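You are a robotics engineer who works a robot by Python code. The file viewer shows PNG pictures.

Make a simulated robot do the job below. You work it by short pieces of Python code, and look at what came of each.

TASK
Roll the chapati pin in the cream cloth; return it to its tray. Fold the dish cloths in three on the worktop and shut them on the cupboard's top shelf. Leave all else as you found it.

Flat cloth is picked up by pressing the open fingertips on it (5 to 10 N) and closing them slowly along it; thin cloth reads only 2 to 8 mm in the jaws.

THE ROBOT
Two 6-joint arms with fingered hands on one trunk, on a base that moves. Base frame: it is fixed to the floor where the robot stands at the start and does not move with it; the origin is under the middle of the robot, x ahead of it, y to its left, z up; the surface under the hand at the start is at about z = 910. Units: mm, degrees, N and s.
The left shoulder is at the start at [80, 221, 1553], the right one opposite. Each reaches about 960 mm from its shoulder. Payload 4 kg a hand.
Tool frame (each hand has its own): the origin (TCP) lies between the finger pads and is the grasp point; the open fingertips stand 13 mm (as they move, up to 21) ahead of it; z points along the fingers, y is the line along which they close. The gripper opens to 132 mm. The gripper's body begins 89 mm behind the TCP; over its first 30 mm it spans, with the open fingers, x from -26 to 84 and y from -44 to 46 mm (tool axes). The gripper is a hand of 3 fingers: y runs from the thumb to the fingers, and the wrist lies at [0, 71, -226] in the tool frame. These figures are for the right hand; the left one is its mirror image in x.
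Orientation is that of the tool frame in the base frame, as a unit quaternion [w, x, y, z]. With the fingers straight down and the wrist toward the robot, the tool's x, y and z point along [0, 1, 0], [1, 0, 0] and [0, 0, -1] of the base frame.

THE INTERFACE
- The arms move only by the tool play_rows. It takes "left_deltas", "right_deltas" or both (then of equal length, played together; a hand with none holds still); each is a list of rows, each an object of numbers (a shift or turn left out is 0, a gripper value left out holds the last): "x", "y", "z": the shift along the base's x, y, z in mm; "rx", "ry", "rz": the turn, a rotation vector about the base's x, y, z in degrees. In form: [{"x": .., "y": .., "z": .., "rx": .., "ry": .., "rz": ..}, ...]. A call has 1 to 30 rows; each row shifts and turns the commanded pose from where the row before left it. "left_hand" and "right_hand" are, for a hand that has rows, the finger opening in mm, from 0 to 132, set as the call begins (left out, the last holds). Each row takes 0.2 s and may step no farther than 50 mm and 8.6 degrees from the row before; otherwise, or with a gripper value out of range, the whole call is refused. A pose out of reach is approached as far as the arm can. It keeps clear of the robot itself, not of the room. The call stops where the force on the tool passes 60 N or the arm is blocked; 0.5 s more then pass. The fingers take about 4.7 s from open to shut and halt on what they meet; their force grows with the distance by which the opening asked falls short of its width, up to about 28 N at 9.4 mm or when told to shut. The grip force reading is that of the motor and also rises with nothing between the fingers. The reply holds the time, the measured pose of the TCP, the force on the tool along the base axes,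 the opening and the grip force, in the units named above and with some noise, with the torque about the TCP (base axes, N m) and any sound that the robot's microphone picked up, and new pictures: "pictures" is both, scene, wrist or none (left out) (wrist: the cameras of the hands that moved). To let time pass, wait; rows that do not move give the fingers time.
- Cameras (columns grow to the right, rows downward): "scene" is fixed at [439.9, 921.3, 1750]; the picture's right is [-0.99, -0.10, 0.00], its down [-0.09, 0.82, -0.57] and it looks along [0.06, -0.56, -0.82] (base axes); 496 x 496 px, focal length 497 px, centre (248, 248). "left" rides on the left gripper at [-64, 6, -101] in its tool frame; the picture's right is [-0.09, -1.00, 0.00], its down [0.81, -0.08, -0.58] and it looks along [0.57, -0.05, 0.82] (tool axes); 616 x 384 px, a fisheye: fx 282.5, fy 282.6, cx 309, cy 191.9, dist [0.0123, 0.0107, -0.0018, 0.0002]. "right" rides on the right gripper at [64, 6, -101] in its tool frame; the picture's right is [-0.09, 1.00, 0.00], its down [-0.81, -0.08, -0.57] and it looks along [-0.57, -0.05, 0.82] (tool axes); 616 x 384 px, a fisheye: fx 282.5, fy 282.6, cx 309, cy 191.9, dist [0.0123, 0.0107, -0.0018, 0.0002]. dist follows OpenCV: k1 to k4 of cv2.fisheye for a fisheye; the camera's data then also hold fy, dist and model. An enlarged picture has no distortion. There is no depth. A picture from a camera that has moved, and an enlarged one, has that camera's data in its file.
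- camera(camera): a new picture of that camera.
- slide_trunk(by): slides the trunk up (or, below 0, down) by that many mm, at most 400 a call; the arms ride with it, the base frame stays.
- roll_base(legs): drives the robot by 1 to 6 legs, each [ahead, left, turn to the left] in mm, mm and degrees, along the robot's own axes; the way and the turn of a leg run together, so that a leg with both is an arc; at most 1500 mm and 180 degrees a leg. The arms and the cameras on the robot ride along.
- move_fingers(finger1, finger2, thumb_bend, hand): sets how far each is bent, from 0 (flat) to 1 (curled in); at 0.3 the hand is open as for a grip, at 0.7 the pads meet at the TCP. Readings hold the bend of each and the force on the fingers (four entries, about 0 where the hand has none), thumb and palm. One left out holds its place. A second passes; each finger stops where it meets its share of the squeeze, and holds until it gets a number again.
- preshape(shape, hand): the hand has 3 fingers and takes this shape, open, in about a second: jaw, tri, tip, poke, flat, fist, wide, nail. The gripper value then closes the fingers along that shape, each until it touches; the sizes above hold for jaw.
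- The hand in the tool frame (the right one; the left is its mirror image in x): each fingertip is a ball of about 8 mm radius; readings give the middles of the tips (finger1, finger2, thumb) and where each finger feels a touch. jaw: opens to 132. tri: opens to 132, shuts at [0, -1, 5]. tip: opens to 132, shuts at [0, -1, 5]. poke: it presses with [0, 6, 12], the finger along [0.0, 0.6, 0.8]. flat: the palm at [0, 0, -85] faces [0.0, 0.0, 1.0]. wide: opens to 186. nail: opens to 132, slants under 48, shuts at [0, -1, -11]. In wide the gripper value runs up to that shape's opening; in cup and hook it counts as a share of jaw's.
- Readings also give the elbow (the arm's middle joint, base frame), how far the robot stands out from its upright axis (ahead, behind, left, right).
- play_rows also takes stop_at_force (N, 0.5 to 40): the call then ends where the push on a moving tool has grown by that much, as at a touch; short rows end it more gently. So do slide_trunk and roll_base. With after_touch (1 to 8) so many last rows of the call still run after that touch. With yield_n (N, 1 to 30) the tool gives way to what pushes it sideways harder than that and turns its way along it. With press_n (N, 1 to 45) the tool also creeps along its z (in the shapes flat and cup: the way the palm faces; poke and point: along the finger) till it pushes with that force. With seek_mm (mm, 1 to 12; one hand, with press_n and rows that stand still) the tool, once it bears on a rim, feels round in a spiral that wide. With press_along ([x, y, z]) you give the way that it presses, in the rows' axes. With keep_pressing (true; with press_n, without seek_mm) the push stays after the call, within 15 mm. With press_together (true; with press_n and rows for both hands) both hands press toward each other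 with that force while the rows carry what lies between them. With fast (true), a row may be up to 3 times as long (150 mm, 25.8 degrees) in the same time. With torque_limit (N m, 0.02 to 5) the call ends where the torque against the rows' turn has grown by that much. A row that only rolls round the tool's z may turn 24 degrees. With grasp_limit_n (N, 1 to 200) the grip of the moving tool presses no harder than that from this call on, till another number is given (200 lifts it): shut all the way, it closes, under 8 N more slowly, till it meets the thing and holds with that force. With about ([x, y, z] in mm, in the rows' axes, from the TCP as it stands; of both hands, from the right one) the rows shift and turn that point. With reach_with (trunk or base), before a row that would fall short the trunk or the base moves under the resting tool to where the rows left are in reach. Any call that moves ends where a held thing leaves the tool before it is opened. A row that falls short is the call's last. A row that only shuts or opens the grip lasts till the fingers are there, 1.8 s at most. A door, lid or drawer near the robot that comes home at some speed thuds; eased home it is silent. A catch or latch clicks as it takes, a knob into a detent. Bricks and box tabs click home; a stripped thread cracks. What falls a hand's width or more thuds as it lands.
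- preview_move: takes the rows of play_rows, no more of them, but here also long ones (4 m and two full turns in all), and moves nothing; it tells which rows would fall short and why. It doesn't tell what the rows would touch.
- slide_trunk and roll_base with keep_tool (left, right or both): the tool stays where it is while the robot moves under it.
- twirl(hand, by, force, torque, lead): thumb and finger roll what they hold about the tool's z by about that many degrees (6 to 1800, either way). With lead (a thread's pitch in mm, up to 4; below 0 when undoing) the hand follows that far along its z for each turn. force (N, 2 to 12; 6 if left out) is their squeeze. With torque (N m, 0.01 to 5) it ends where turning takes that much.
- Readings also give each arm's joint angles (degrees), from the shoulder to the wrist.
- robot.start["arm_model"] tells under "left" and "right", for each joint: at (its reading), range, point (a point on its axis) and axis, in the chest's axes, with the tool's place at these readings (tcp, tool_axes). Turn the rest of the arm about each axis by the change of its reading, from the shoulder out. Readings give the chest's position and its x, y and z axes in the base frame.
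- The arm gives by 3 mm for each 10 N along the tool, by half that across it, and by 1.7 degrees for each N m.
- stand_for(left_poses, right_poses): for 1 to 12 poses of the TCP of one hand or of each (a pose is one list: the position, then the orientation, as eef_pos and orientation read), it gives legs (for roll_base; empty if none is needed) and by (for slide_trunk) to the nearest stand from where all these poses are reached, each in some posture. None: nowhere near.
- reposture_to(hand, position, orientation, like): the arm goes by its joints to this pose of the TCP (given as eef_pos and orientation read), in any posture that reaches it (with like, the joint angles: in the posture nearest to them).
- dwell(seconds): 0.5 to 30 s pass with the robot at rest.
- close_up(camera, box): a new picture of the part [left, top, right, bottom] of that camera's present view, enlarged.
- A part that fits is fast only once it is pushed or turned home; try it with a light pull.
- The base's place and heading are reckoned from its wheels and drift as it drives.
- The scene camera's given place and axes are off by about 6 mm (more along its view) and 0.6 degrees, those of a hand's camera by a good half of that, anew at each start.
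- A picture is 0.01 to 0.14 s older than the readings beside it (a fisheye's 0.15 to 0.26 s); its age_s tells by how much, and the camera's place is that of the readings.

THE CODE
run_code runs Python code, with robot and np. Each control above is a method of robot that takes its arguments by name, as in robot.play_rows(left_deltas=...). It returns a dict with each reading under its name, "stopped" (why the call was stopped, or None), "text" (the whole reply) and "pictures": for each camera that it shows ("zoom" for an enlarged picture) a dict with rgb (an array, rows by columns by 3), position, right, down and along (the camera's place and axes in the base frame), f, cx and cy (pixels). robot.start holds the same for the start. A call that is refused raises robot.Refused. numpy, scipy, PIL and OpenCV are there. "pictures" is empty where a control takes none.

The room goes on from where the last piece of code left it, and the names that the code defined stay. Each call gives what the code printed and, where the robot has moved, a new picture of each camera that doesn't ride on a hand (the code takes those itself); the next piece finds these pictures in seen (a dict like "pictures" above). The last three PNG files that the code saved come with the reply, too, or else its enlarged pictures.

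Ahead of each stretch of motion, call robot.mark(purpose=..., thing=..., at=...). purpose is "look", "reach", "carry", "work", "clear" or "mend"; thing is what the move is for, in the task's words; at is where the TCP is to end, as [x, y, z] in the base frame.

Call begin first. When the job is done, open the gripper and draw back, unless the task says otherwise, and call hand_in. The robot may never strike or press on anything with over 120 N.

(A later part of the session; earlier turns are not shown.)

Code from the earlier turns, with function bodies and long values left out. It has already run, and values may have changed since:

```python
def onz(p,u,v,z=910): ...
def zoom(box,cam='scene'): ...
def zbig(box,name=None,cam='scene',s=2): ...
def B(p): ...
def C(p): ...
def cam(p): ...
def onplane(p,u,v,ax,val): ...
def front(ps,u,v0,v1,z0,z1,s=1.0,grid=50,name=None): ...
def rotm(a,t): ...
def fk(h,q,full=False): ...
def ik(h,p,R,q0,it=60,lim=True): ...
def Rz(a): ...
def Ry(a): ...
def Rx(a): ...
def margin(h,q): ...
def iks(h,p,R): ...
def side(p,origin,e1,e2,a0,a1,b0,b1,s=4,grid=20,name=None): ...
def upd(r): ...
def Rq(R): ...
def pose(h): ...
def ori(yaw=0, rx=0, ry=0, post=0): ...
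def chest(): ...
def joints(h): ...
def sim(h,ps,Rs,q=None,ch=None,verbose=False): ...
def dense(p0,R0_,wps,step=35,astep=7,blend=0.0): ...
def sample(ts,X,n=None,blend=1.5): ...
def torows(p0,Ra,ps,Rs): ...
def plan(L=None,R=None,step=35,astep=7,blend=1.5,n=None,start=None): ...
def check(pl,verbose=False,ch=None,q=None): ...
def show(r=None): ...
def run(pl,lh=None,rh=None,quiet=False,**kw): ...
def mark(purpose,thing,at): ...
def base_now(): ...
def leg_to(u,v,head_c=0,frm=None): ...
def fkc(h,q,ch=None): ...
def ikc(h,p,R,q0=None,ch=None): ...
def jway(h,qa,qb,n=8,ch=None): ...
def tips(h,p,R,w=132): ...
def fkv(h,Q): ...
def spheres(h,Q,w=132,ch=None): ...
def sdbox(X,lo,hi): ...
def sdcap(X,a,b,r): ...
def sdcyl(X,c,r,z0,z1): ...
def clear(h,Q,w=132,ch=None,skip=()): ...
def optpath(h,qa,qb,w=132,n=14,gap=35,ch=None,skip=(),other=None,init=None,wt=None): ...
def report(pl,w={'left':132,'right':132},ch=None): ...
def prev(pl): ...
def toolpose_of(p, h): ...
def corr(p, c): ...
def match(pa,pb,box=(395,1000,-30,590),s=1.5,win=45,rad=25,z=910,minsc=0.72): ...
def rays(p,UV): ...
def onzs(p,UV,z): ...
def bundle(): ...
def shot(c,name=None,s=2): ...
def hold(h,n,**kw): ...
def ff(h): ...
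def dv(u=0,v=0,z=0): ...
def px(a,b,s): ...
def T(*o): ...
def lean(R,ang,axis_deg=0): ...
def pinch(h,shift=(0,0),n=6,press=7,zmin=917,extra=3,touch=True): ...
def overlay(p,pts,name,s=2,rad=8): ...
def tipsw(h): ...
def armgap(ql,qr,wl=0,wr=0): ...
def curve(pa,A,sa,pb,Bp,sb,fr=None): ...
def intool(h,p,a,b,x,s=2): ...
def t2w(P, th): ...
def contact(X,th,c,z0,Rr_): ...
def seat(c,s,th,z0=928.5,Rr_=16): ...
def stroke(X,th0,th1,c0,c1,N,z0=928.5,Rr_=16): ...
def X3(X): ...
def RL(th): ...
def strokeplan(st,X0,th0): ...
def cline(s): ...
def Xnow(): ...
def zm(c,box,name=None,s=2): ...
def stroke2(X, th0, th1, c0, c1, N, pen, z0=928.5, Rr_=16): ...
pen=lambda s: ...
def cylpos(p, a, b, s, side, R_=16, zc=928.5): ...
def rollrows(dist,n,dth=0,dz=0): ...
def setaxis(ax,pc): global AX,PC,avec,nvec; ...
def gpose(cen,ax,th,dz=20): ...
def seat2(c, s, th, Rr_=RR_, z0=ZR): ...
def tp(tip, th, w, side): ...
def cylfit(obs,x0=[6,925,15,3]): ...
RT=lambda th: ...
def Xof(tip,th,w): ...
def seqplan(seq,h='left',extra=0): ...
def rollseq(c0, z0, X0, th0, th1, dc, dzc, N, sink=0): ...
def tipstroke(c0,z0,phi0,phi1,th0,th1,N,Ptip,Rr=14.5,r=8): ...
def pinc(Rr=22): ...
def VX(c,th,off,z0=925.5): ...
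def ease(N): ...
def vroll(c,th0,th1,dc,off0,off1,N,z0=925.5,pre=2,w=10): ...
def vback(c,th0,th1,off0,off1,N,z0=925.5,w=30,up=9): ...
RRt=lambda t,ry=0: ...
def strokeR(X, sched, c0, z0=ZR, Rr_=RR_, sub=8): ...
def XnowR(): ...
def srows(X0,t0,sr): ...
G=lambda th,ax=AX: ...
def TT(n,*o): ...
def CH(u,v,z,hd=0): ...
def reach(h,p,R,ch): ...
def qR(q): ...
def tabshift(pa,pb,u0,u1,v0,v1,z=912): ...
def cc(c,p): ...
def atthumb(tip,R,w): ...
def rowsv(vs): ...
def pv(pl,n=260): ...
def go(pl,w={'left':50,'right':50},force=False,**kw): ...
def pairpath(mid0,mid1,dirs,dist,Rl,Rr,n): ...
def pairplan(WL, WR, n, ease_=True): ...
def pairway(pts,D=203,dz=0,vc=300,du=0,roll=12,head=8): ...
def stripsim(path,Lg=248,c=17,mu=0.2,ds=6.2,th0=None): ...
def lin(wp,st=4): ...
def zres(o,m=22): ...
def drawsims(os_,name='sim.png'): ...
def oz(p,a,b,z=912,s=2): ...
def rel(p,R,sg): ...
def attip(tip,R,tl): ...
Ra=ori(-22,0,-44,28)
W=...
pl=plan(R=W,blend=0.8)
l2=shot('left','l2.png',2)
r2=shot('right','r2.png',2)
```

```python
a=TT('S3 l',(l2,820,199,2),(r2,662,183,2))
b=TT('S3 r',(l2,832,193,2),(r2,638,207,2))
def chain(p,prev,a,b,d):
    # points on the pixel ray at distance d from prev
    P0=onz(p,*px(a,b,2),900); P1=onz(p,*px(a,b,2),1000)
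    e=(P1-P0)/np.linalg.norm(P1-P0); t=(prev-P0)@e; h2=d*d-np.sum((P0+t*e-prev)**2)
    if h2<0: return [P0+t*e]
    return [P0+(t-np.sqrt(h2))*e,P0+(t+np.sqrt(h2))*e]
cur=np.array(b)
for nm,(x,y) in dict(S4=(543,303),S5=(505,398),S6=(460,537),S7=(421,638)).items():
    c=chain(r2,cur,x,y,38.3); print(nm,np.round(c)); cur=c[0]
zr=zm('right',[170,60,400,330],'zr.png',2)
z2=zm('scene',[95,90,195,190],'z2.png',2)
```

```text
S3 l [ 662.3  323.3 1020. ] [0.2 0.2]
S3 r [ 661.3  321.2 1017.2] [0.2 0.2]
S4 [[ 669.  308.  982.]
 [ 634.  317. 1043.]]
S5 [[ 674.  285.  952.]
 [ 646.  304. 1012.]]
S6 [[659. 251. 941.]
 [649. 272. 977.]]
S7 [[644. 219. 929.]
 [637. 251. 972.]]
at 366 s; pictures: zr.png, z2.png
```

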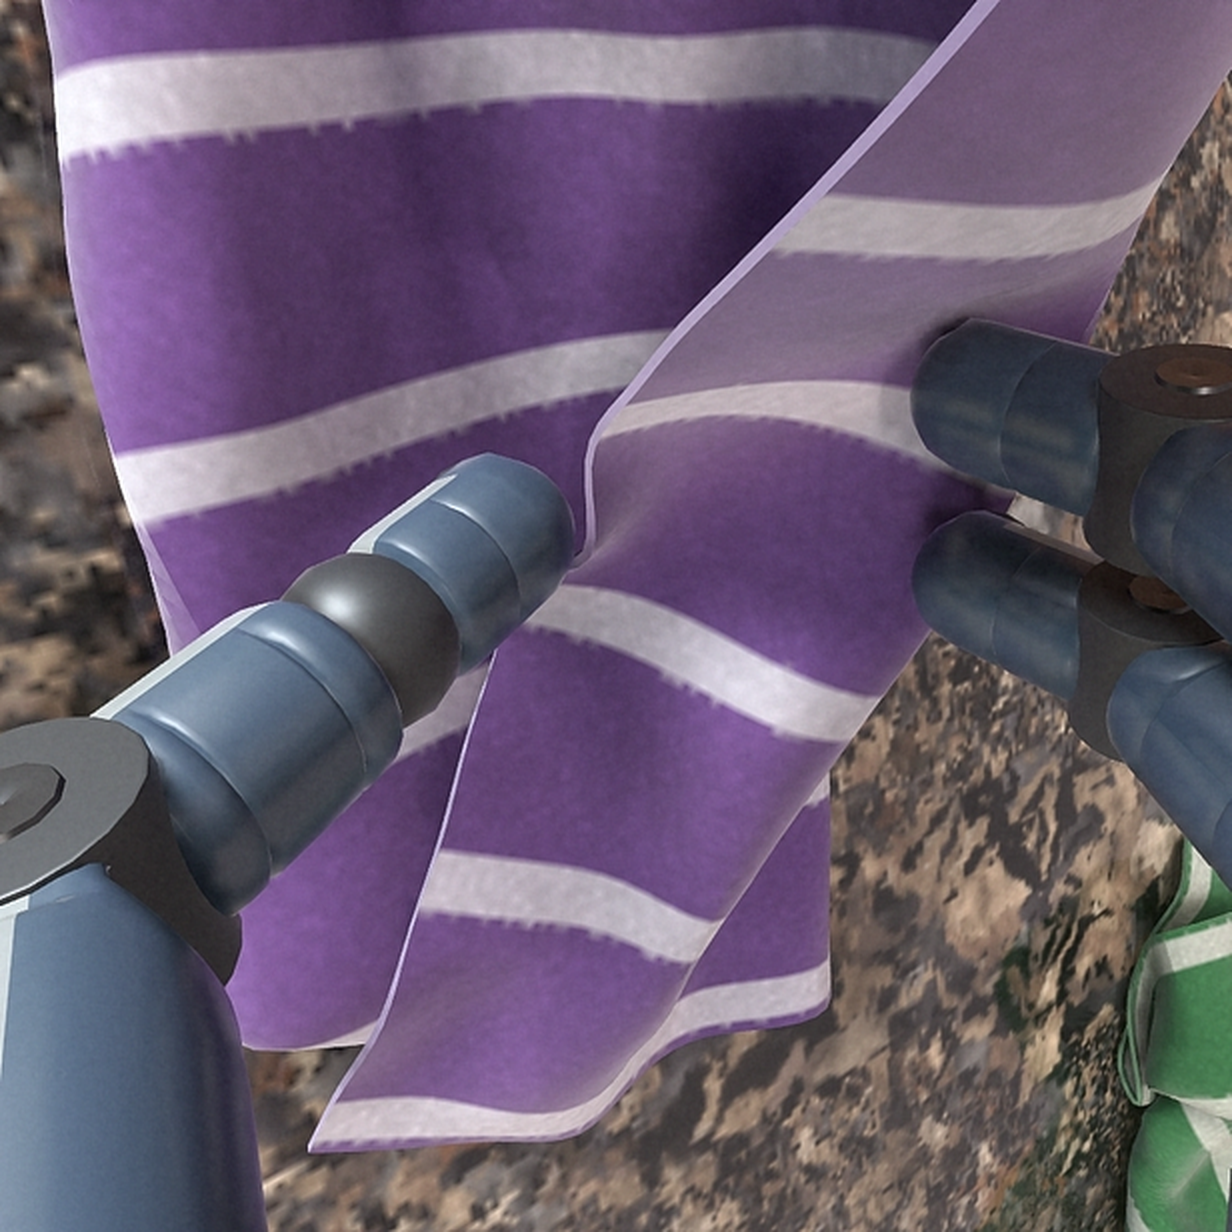

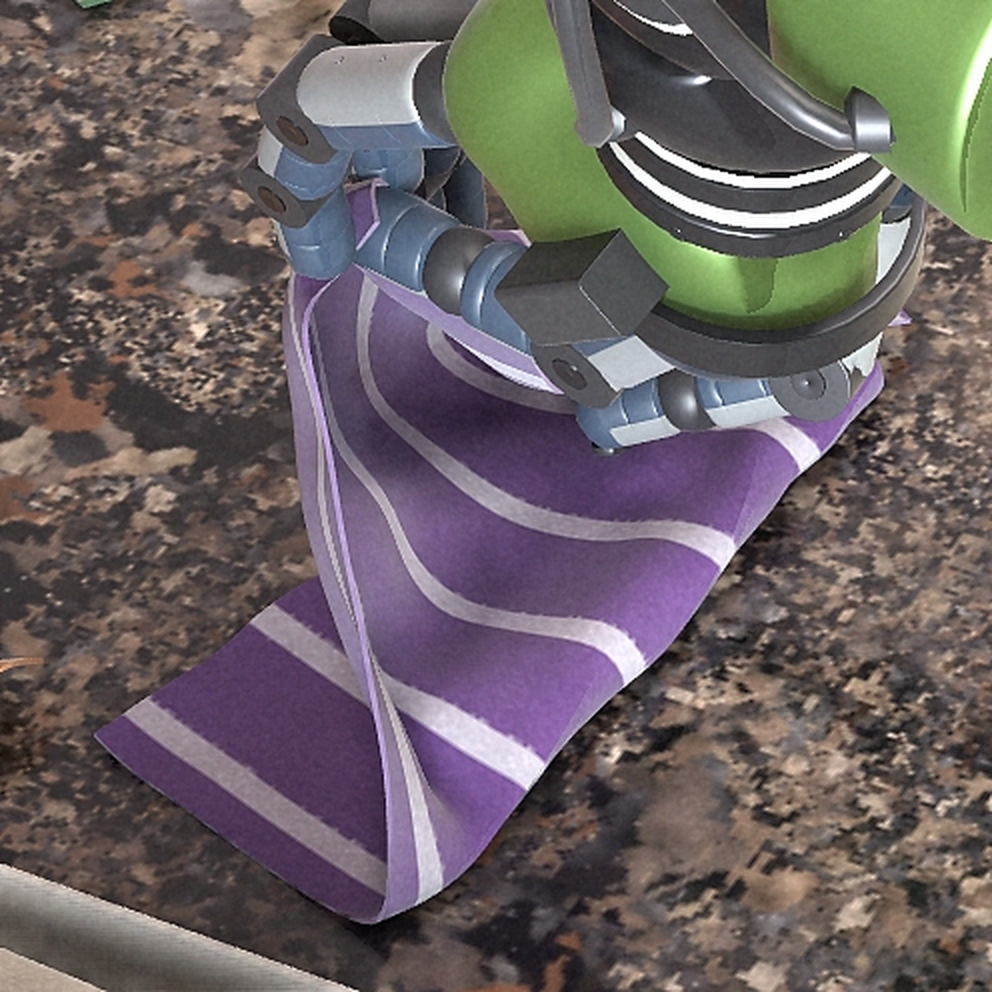

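```python
Ra=ori(-22,0,-48,24)
W=[(atthumb(np.array([684,290,947]),ori(-22,0,-45,28),28),ori(-22,0,-45,28),5),(atthumb(np.array([686,268,946]),Ra,20),Ra,6)]
pl=plan(R=W,blend=0.8)
mark('mend','purple dish cloth, right top corner',W[-1][0])
r=go(pl,w={'left':0,'right':30},rh=20)
print(tipsw('right'))
l2=shot('left','l2.png',2); r2=shot('right','r2.png',2)
```

```text
right rows 7 maxerr 0.1 margin [ 89.  75.  70. 148.  32. 167.] qend [-15.   9.  77.  16. -79.   5.] dq 1 minelbow z 1223 minwrist z 1161
right {'counter': 24, 'wall': 287, 'wok': 133, 'wokh': 303, 'wokl': 214, 'hob': 232, 'tray': 155}
arm-arm 21 (np.int64(0), np.int64(4), np.int64(6))
left [ 672.3  368.2 1061.8] z [0.82, -0.2, -0.54] y [0.56, 0.08, 0.83] F [-0.3 -1.4 -2.9] w 0.0 gf 27.9 q [-16.  -3. 104.   7. -83.  10.]
right [696.8 264.6 961.1] z [0.67, 0.3, -0.67] y [0.72, -0.09, 0.69] F [ 2.8  3.  -4.4] w 10.0 gf 0.6 q [-15.   9.  77.  15. -79.   5.]
t 368.2 chest [  97.1  297.6 1586.6] {}
[[706.7 275.6 969.5]
 [712.  253.3 964.1]
 [690.8 266.  951.2]]
at 368 s; pictures: scene, l2.png, r2.png
```

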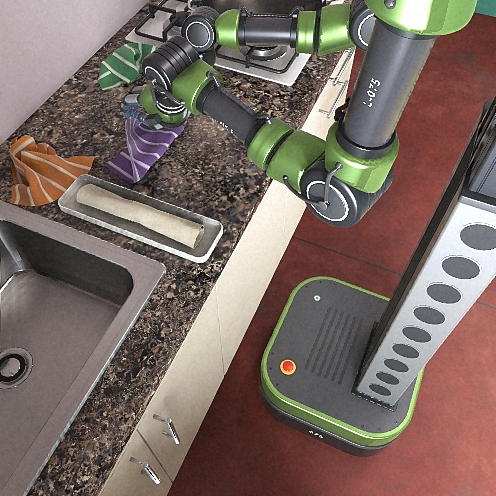

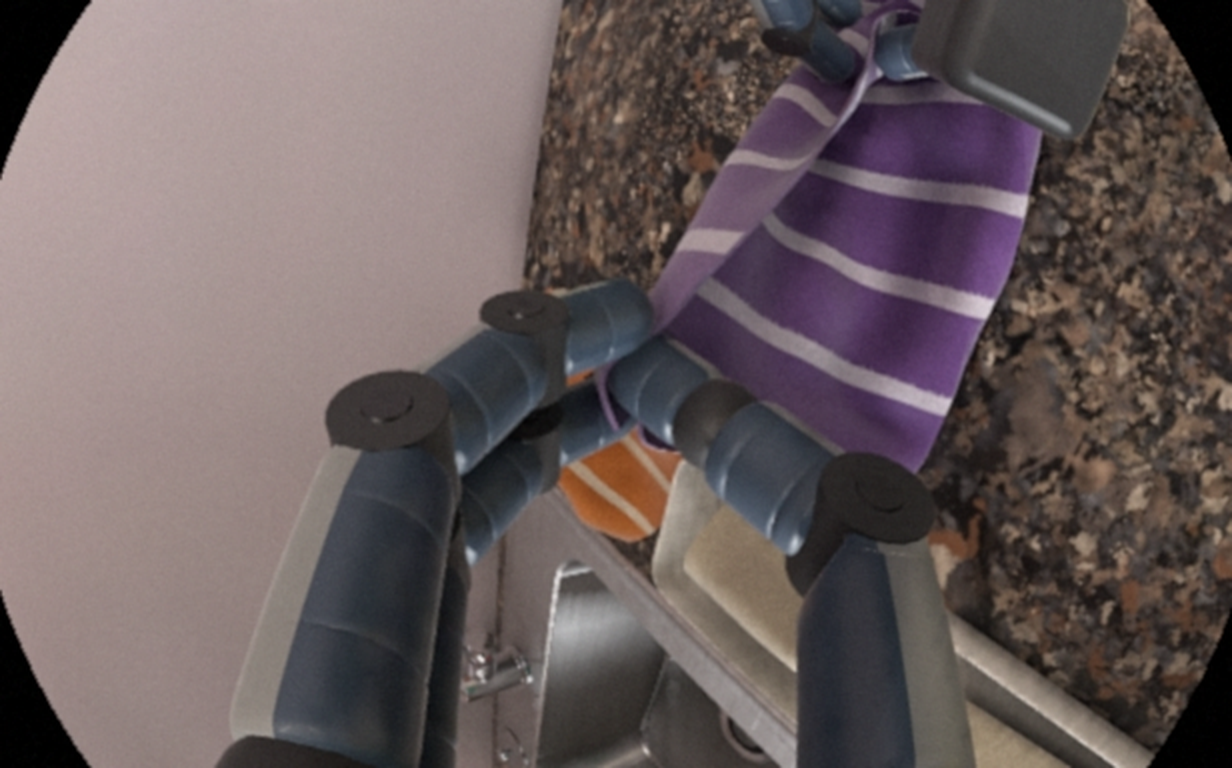

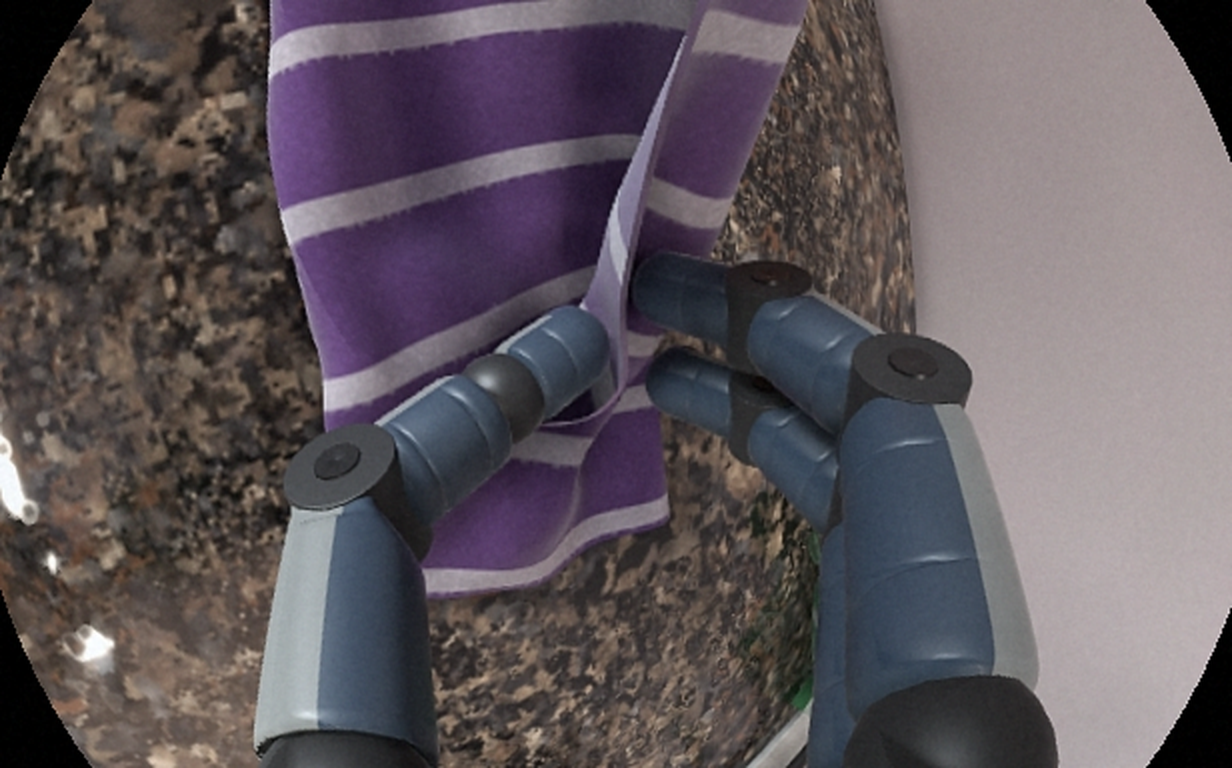

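```python
zr=zm('right',[200,90,400,310],'zr.png',2)
ff('right'); print(r['text'][:1500])
```

```text
right ff [0.0, 0.0, 0.0, 0.0, 0.0, 0.0] tips [[11.3, 12.0, 4.3], [-12.1, 14.0, 4.8], [-0.5, -11.3, 3.0]] bend [0.68, 0.67, 0.68]
time: 368.2
left_eef_pos: [753.2, 142.4, 1061.8]
left_orientation: [0.444, 0.718, 0.503, 0.188]
left_wrist_force: [-0.7, -1.2, -2.9]
left_wrist_torque: [-0.02, -0.31, 0.16]
left_grip_width: 0.0
left_gripper_force: 27.9
left_shape: jaw
left_bend: [0.72, 0.72, 0.7]
left_finger forces: [0.0, 0.0, 0.0, 0.0, 0.0, 0.0]
left_fingertips: [[-11.8, 1.6, 4.6], [11.1, 2.3, 4.7], [-0.1, -5.6, 3.1]]
left_joint angles: [-15.7, -2.6, 0.0, 104.1, 7.2, -83.0, 10.0]
left_elbow: [343.0, 427.0, 1210.0]
right_eef_pos: [744.5, 36.3, 961.1]
right_orientation: [0.208, 0.73, 0.552, 0.346]
right_wrist_force: [3.6, 2.0, -4.4]
right_wrist_torque: [-0.13, 0.08, -0.13]
right_grip_width: 10.0
right_gripper_force: 0.6
right_shape: jaw
right_bend: [0.68, 0.67, 0.68]
right_finger forces: [0.0, 0.0, 0.0, 0.0, 0.0, 0.0]
right_fingertips: [[11.3, 12.0, 4.3], [-12.1, 14.0, 4.8], [-0.5, -11.3, 3.0]]
right_joint angles: [-15.2, 9.0, 0.0, 77.4, 15.4, -79.2, 5.1]
right_elbow: [285.0, 14.0, 1222.0]
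right joints allow a turn about the tool's z of: [160.0, -180.0]
trunk travel left (down, up): [-839.0, 1.0]
robot x, y, heading: [183.5, 256.0, -17.9]
stands out: [630.0, 290.0, 310.0, 310.0]
chest position: [184.3, 253.0, 1586.6]
chest axes: [[0.9508, -0.3099, -0.002], [0.3099, 0.9508, -0.0001], [0.002, -0.0005, 1.0]]
at 368 s; pictures: zr.png
```

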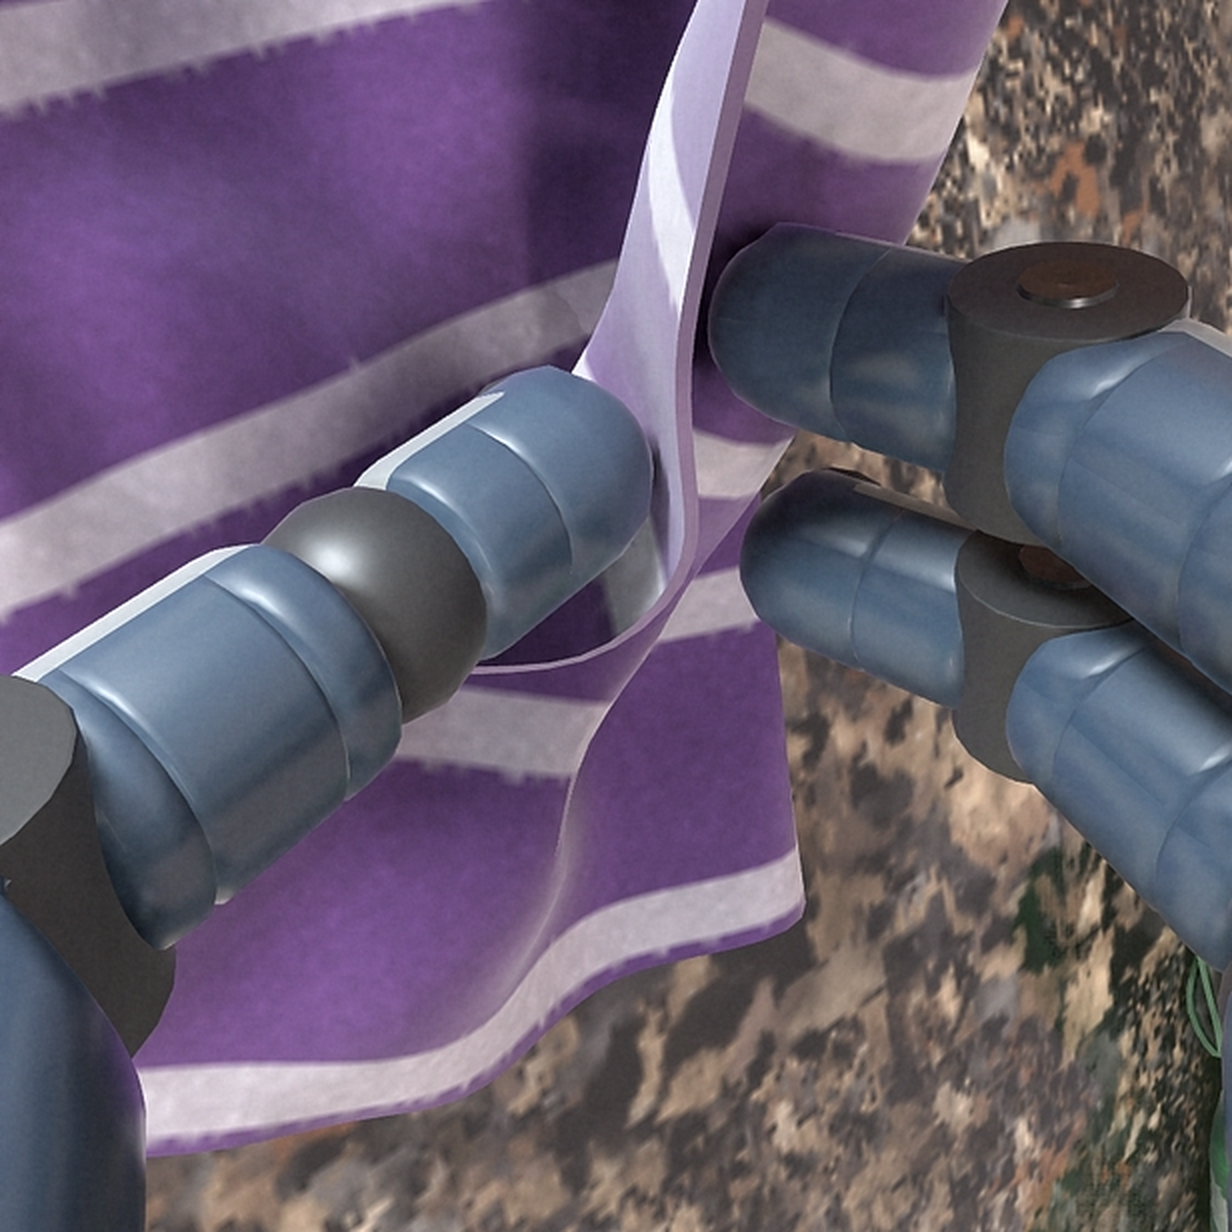

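```python
Ra=ori(-22,0,-50,18); Rb=ori(-18,0,-52,12)
W=[(atthumb(np.array([686,248,946]),Ra,18),Ra,6),(atthumb(np.array([675,224,942]),Rb,18),Rb,6)]
pl=plan(R=W,blend=0.8)
mark('mend','purple dish cloth, right top corner',W[-1][0])
r=go(pl,w={'left':0,'right':20},rh=22)
print(tipsw('right'))
r2=shot('right','r2.png',2); zr=zm('right',[200,90,400,310],'zr.png',2)
```

```text
right rows 9 maxerr 0.1 margin [ 92.  69.  64. 149.  37. 160.] qend [-14.   3.  83.  11. -72.  12.] dq 1 minelbow z 1214 minwrist z 1150
right {'counter': 22, 'wall': 294, 'wok': 112, 'wokh': 297, 'wokl': 213, 'hob': 207, 'tray': 184}
arm-arm 46 (np.int64(0), np.int64(6), np.int64(8))
left [ 672.3  368.1 1061.8] z [0.82, -0.2, -0.54] y [0.56, 0.08, 0.83] F [-0.3 -1.5 -2.8] w 0.0 gf 28.1 q [-16.  -2. 104.   7. -83.  10.]
right [683.1 220.4 958.4] z [0.77, 0.16, -0.61] y [0.63, -0.18, 0.75] F [ 3.   2.8 -4.8] w 22.4 gf 0.1 q [-14.   2.  84.  12. -72.  12.]
t 370.7 chest [  96.8  297.4 1586.6] {}
[[699.2 229.7 972.1]
 [698.4 205.2 966.3]
 [672.9 223.9 940.6]]
at 371 s; pictures: scene, r2.png, zr.png
```

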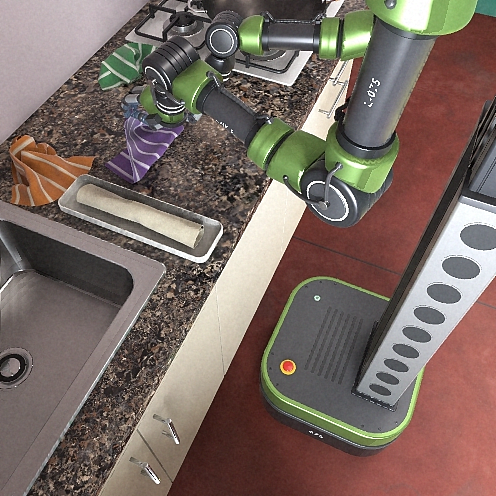

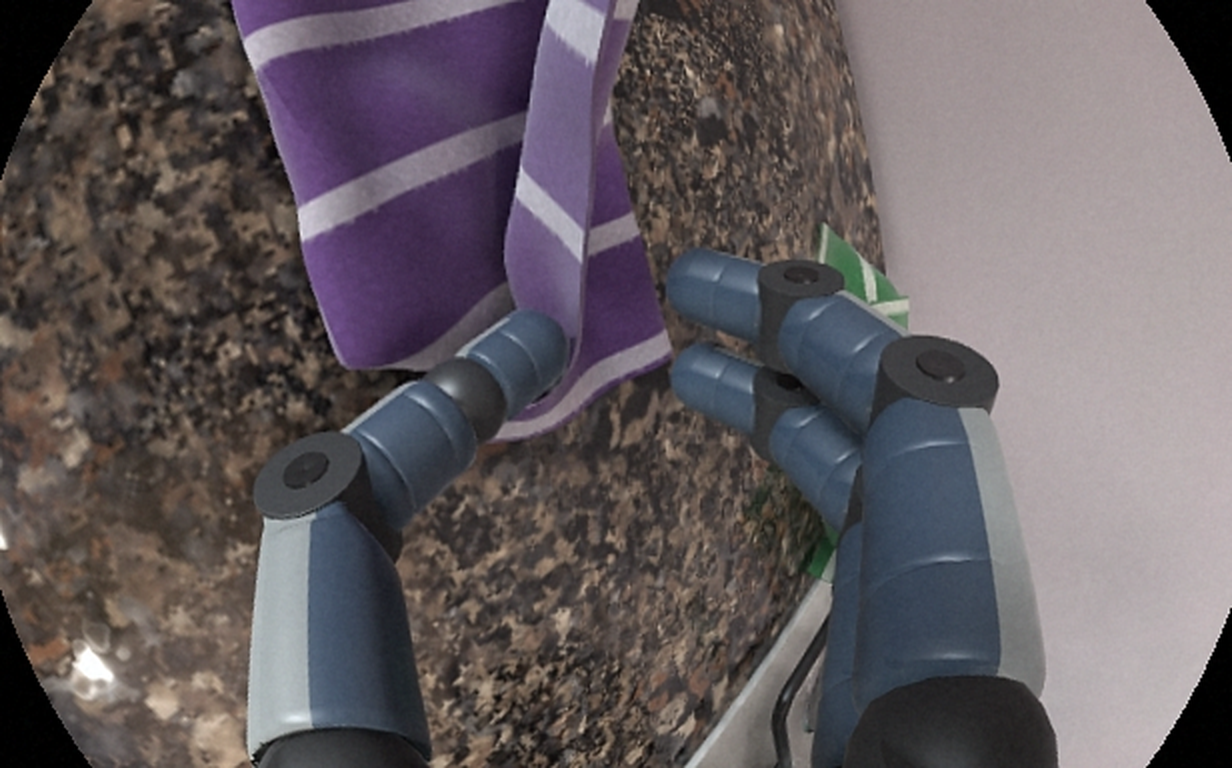

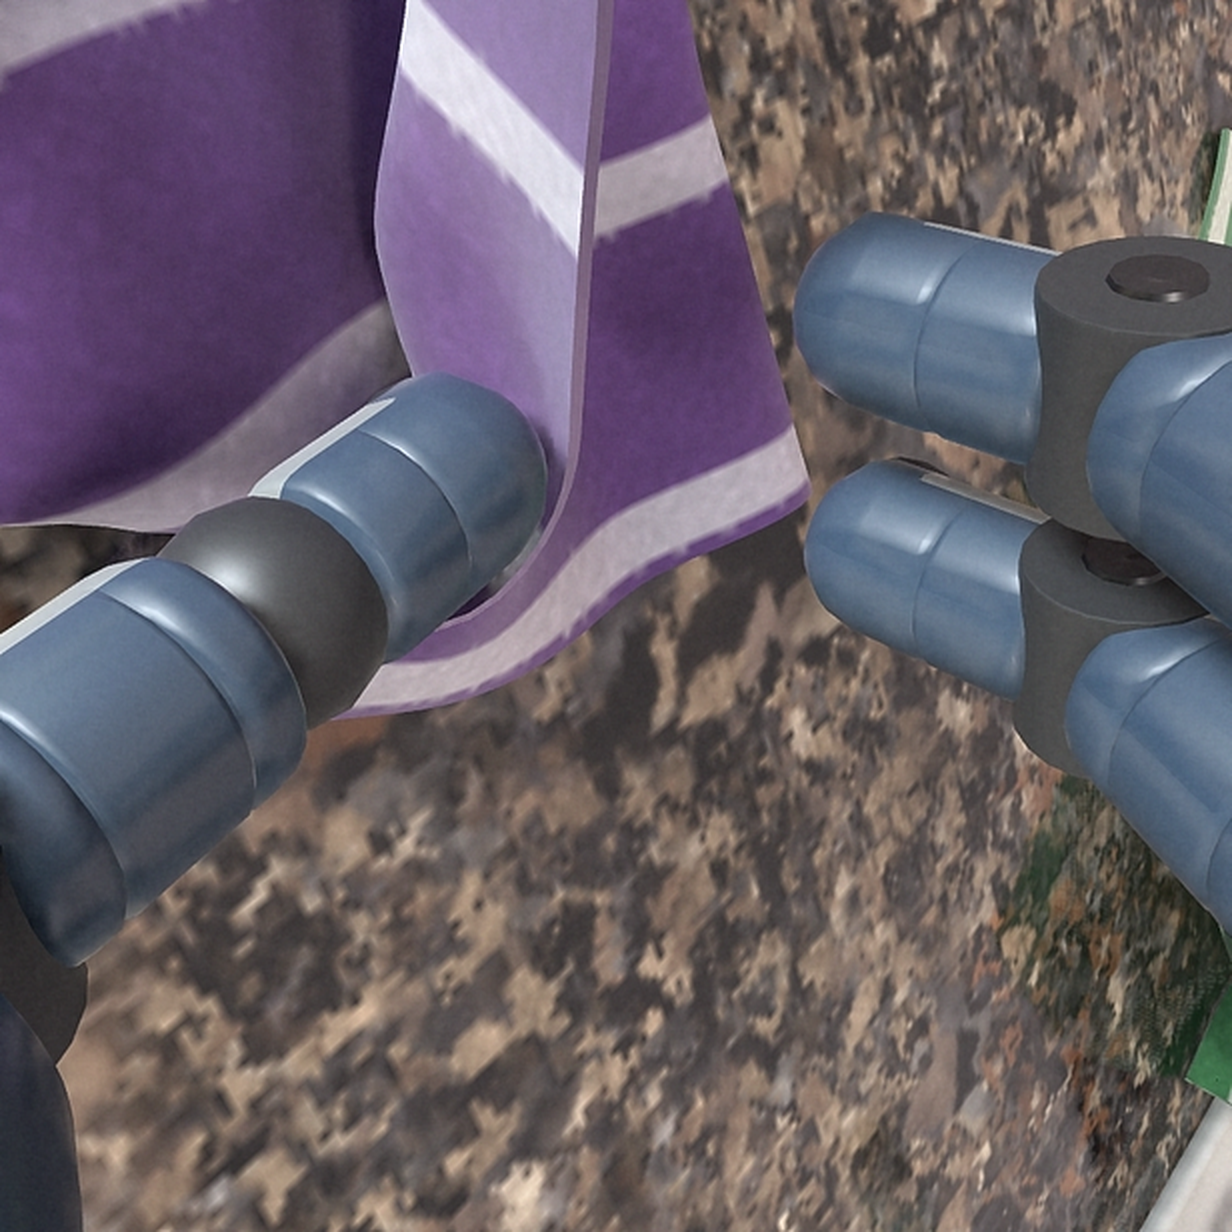

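```python
Rb=ori(-14,0,-30,4)
W=[(atthumb(np.array([679,220,935.5]),Rb,22),Rb,4)]
pl=plan(R=W,astep=6)
mark('mend','purple dish cloth, right top corner',W[-1][0])
r=go(pl,w={'left':0,'right':22})
print(tipsw('right'))
r2=shot('right','r2.png',2); zr=zm('right',[200,90,400,310],'zr.png',2)
```

```text
right rows 6 maxerr 0.2 margin [ 92.  69.  64. 153.  22. 150.] qend [-15.  17.  69.  10. -93.  22.] dq 5 minelbow z 1214 minwrist z 1153
right {'counter': 17, 'wall': 294, 'wok': 115, 'wokh': 298, 'wokl': 202, 'hob': 209, 'tray': 198}
arm-arm 52 (np.int64(3), np.int64(6), np.int64(8))
left [ 672.4  368.2 1061.7] z [0.82, -0.2, -0.54] y [0.56, 0.08, 0.83] F [-0.  -1.2 -2.6] w 0.0 gf 28.0 q [-16.  -3. 104.   7. -83.  10.]
right [694.4 215.7 948.2] z [0.5, 0.03, -0.86] y [0.85, -0.18, 0.49] F [ 2.8  4.  -3.5] w 22.6 gf 0.1 q [-14.  16.  71.  10. -94.  22.]
t 372.3 chest [  97.7  297.7 1586.6] {}
[[714.9 224.5 954.1]
 [710.6 199.9 951.8]
 [678.6 218.7 935. ]]
at 372 s; pictures: scene, r2.png, zr.png
```

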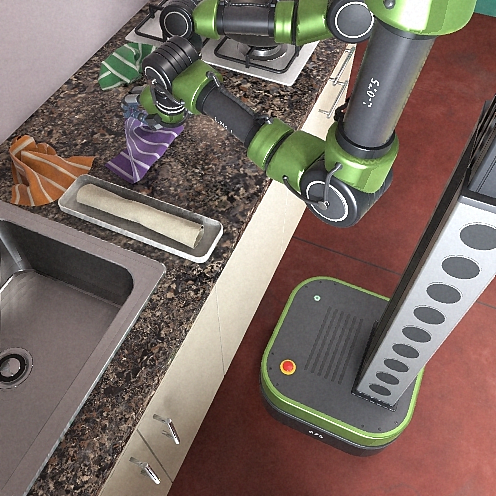

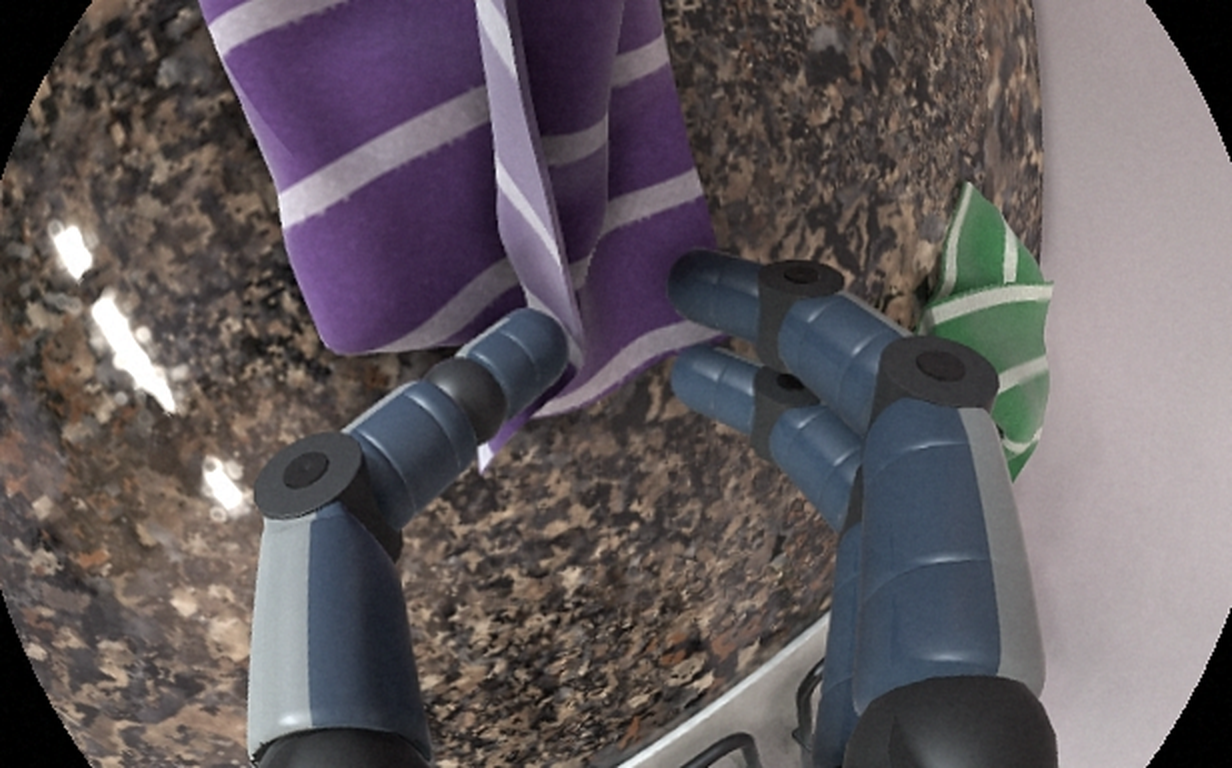

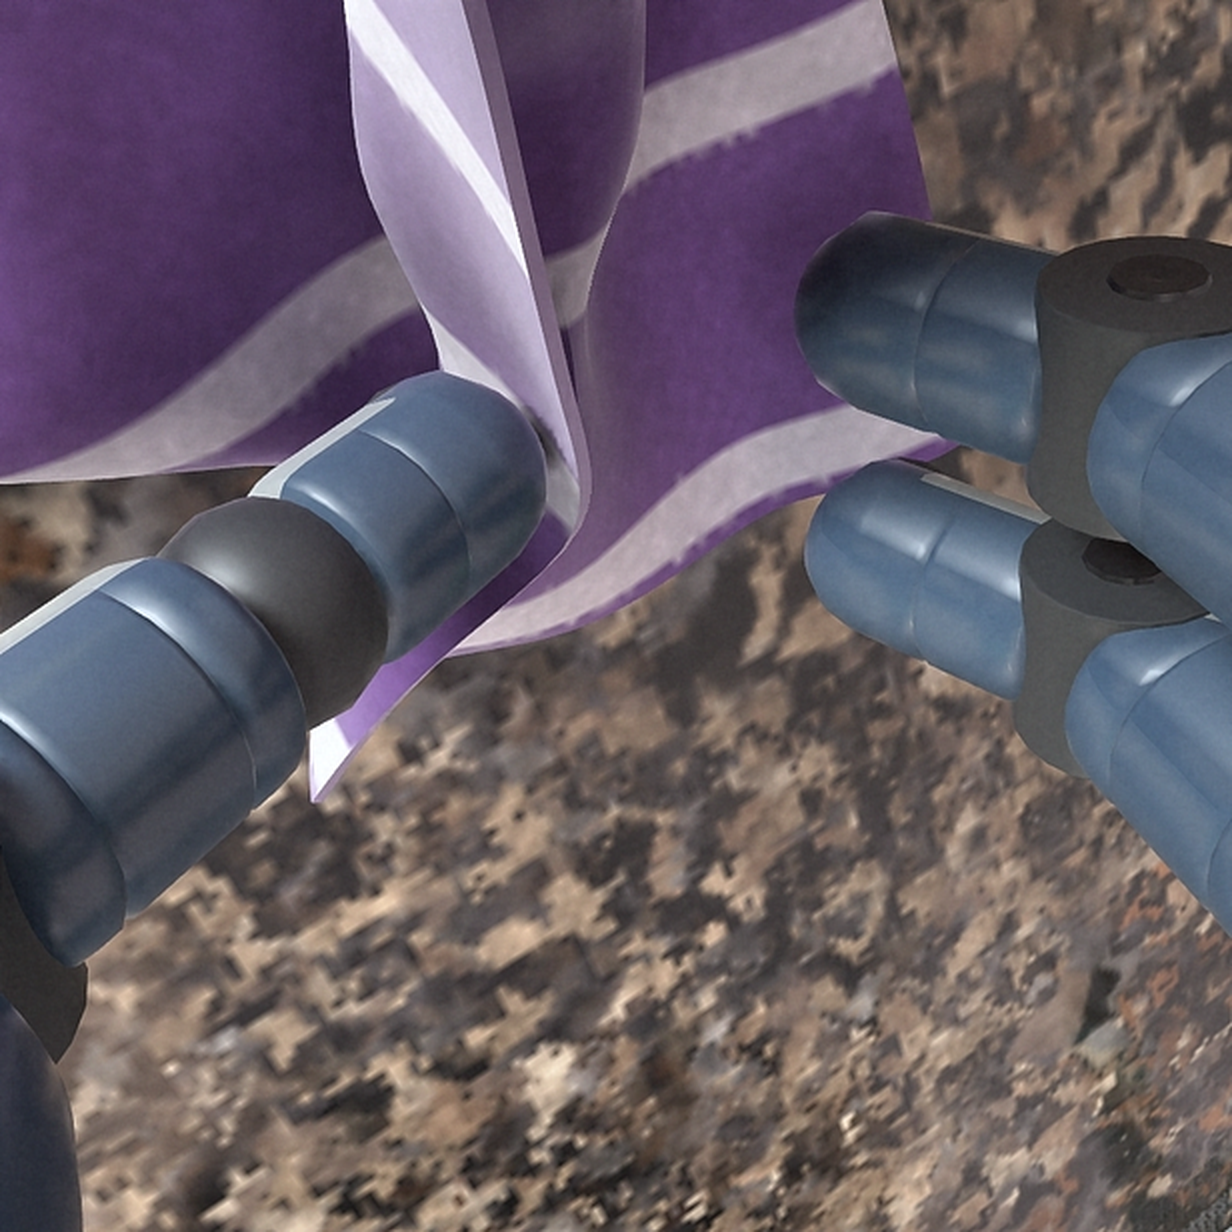

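```python
p0=pose('right')[0]; d=np.array([682,211,941.5])-p0
mark('mend','purple dish cloth, right top corner',(682,211,941))
r=upd(robot.play_rows(right_deltas=rowsv([d*0.3,d*0.3,d*0.25,d*0.15,(0,0,0),(0,0,0),(0,0,0)]),right_hand=0))
show(r); print(tipsw('right'))
r2=shot('right','r2.png',2); zr=zm('right',[200,90,400,310],'zr.png',2)
```

```text
left [ 672.5  367.5 1061.9] z [0.82, -0.2, -0.53] y [0.55, 0.07, 0.83] F [ 0.3 -2.2 -3.6] w 0.0 gf 28.5 q [-16.  -3. 104.   7. -83.  10.]
right [682.3 211.3 941.5] z [0.5, 0.03, -0.86] y [0.85, -0.18, 0.49] F [ 2.6  4.2 -2.9] w 0.0 gf 28.1 q [-14.  14.  72.  10. -93.  21.]
t 374.3 chest [  97.2  297.5 1586.6] {}
[[689.6 223.1 939.5]
 [680.5 199.9 936.5]
 [679.9 212.6 937. ]]
at 374 s; pictures: scene, r2.png, zr.png
```

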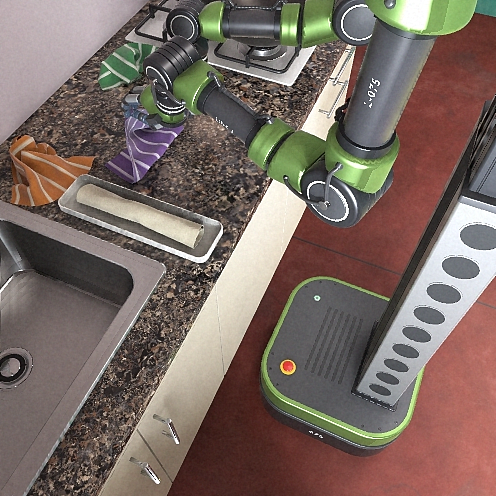

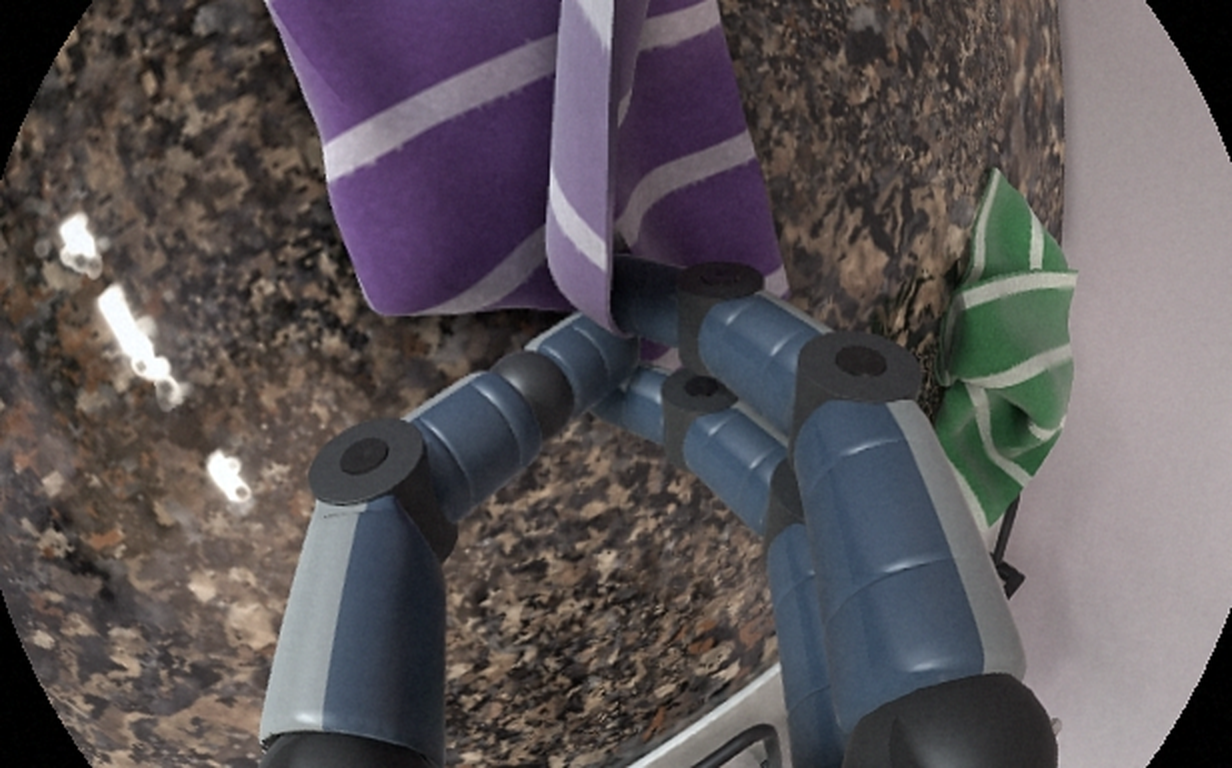

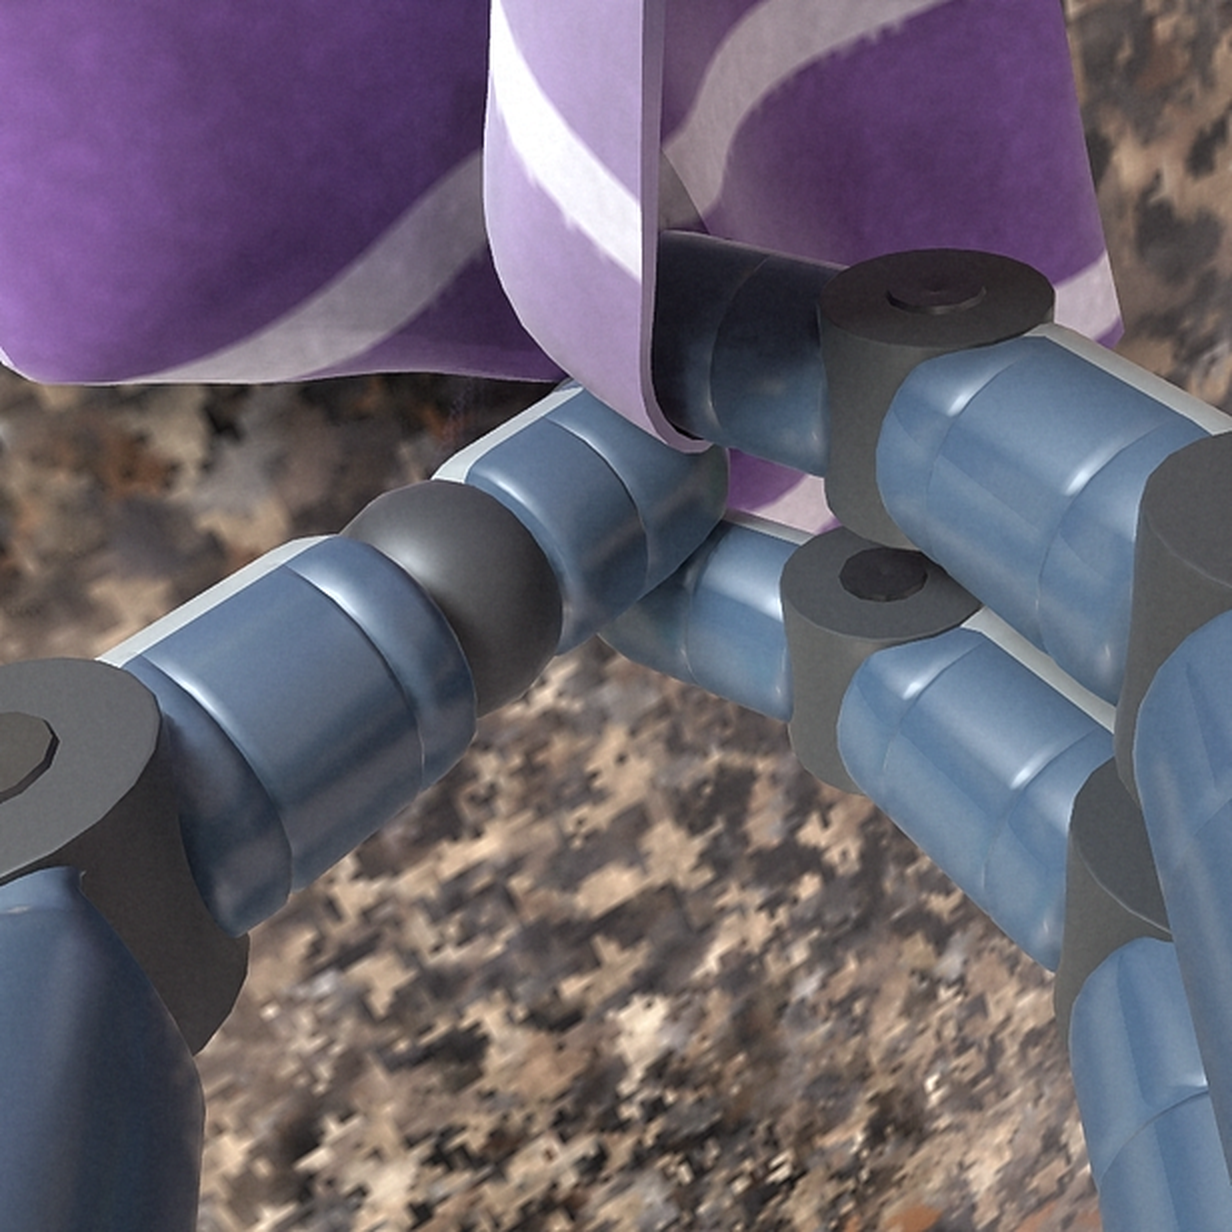

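```python
WL,WR=pairway([(665,1075,56),(640,1075,54),(590,1030,44),(540,982,32),(500,942,24)],D=190,vc=285)
for w in WL+WR: print(np.round(w[0]))
st={'left':pose('left'),'right':pose('right')}
pl=plan(L=[(w[0],w[1],12) for w in WL],R=[(w[0],w[1],12) for w in WR])
check(pl); report(pl,w={'left':0,'right':0}); print(pv(pl))
```

```text
[ 665.  380. 1075.]
[ 640.  380. 1075.]
[ 590.  380. 1030.]
[540. 380. 982.]
[500. 380. 942.]
[ 665.  190. 1075.]
[ 640.  190. 1075.]
[ 590.  190. 1030.]
[540. 190. 982.]
[500. 190. 942.]
left rows 32 maxerr 0.2 margin [ 86.  57.  37. 153.  11. 147.] qend [ -21.   -9.   99.   11. -104.   25.] dq 3 minelbow z 1210 minwrist z 1176
right rows 32 maxerr 0.2 margin [ 89.  56.  36. 154.  11. 150.] qend [ -18.  -10.  100.   10. -104.   22.] dq 4 minelbow z 1210 minwrist z 1174
left {'counter': 16, 'wall': 327, 'wok': 301, 'wokh': 501, 'wokl': 379, 'hob': 354, 'tray': 60}
right {'counter': 16, 'wall': 311, 'wok': 135, 'wokh': 302, 'wokl': 202, 'hob': 199, 'tray': 200}
arm-arm 31 (np.int64(31), np.int64(6), np.int64(6))
True
at 374 s; pictures: scene
```

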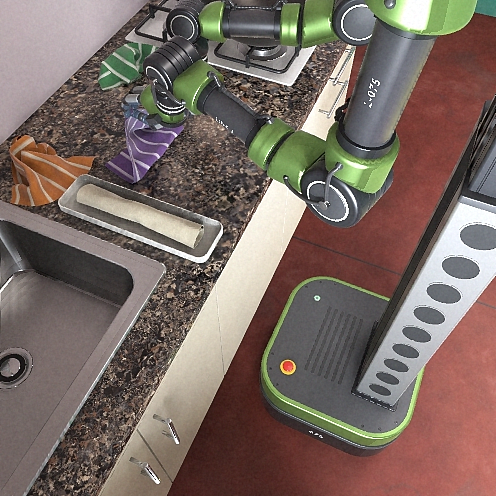

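```python
WL,WR=pairway([(660,1078,56)],D=188,vc=284)
pl=plan(L=[(np.array([671,371,1065]),ori(12,0,-58,-13),1),(np.array([668,374,1070]),ori(12,0,-57,-11),2),(WL[0][0],WL[0][1],3)],
        R=[(np.array([678,204,976]),ori(-13,0,-38,6),12),(np.array([671,191,1025]),ori(-12,0,-47,7),14),(WR[0][0],WR[0][1],14)])
mark('mend','open out purple dish cloth',WR[0][0])
r=go(pl,w={'left':0,'right':0})
l2=shot('left','l2.png',2); r2=shot('right','r2.png',2)
z2=zm('scene',[85,70,215,200],'z2.png',2)
```

```text
left rows 14 maxerr 0.0 margin [ 90.  63.  39. 157.  28. 155.] qend [-17.  -3. 108.   5. -87.  17.] dq 1 minelbow z 1211 minwrist z 1241
right rows 14 maxerr 0.2 margin [ 93.  62.  38. 154.  22. 151.] qend [-13.  -4. 109.   6. -88.  14.] dq 4 minelbow z 1210 minwrist z 1173
left {'counter': 134, 'wall': 326, 'wok': 301, 'wokh': 526, 'wokl': 378, 'hob': 385, 'tray': 141}
right {'counter': 18, 'wall': 311, 'wok': 128, 'wokh': 301, 'wokl': 202, 'hob': 215, 'tray': 200}
arm-arm 43 (np.int64(11), np.int64(6), np.int64(6))
left [ 659.3  378.8 1078.3] z [0.82, -0.12, -0.56] y [0.57, 0.13, 0.81] F [ 0.1 -1.9 -2.6] w 0.0 gf 28.2 q [-17.  -4. 109.   5. -87.  17.]
right [ 659.8  189.8 1077.9] z [0.82, 0.11, -0.56] y [0.57, -0.13, 0.81] F [ 2.7  2.4 -5.2] w 0.0 gf 27.4 q [-13.  -4. 110.   6. -88.  14.]
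t 377.6 chest [  96.3  297.3 1586.6] {}
at 378 s; pictures: scene, l2.png, r2.png, z2.png
```

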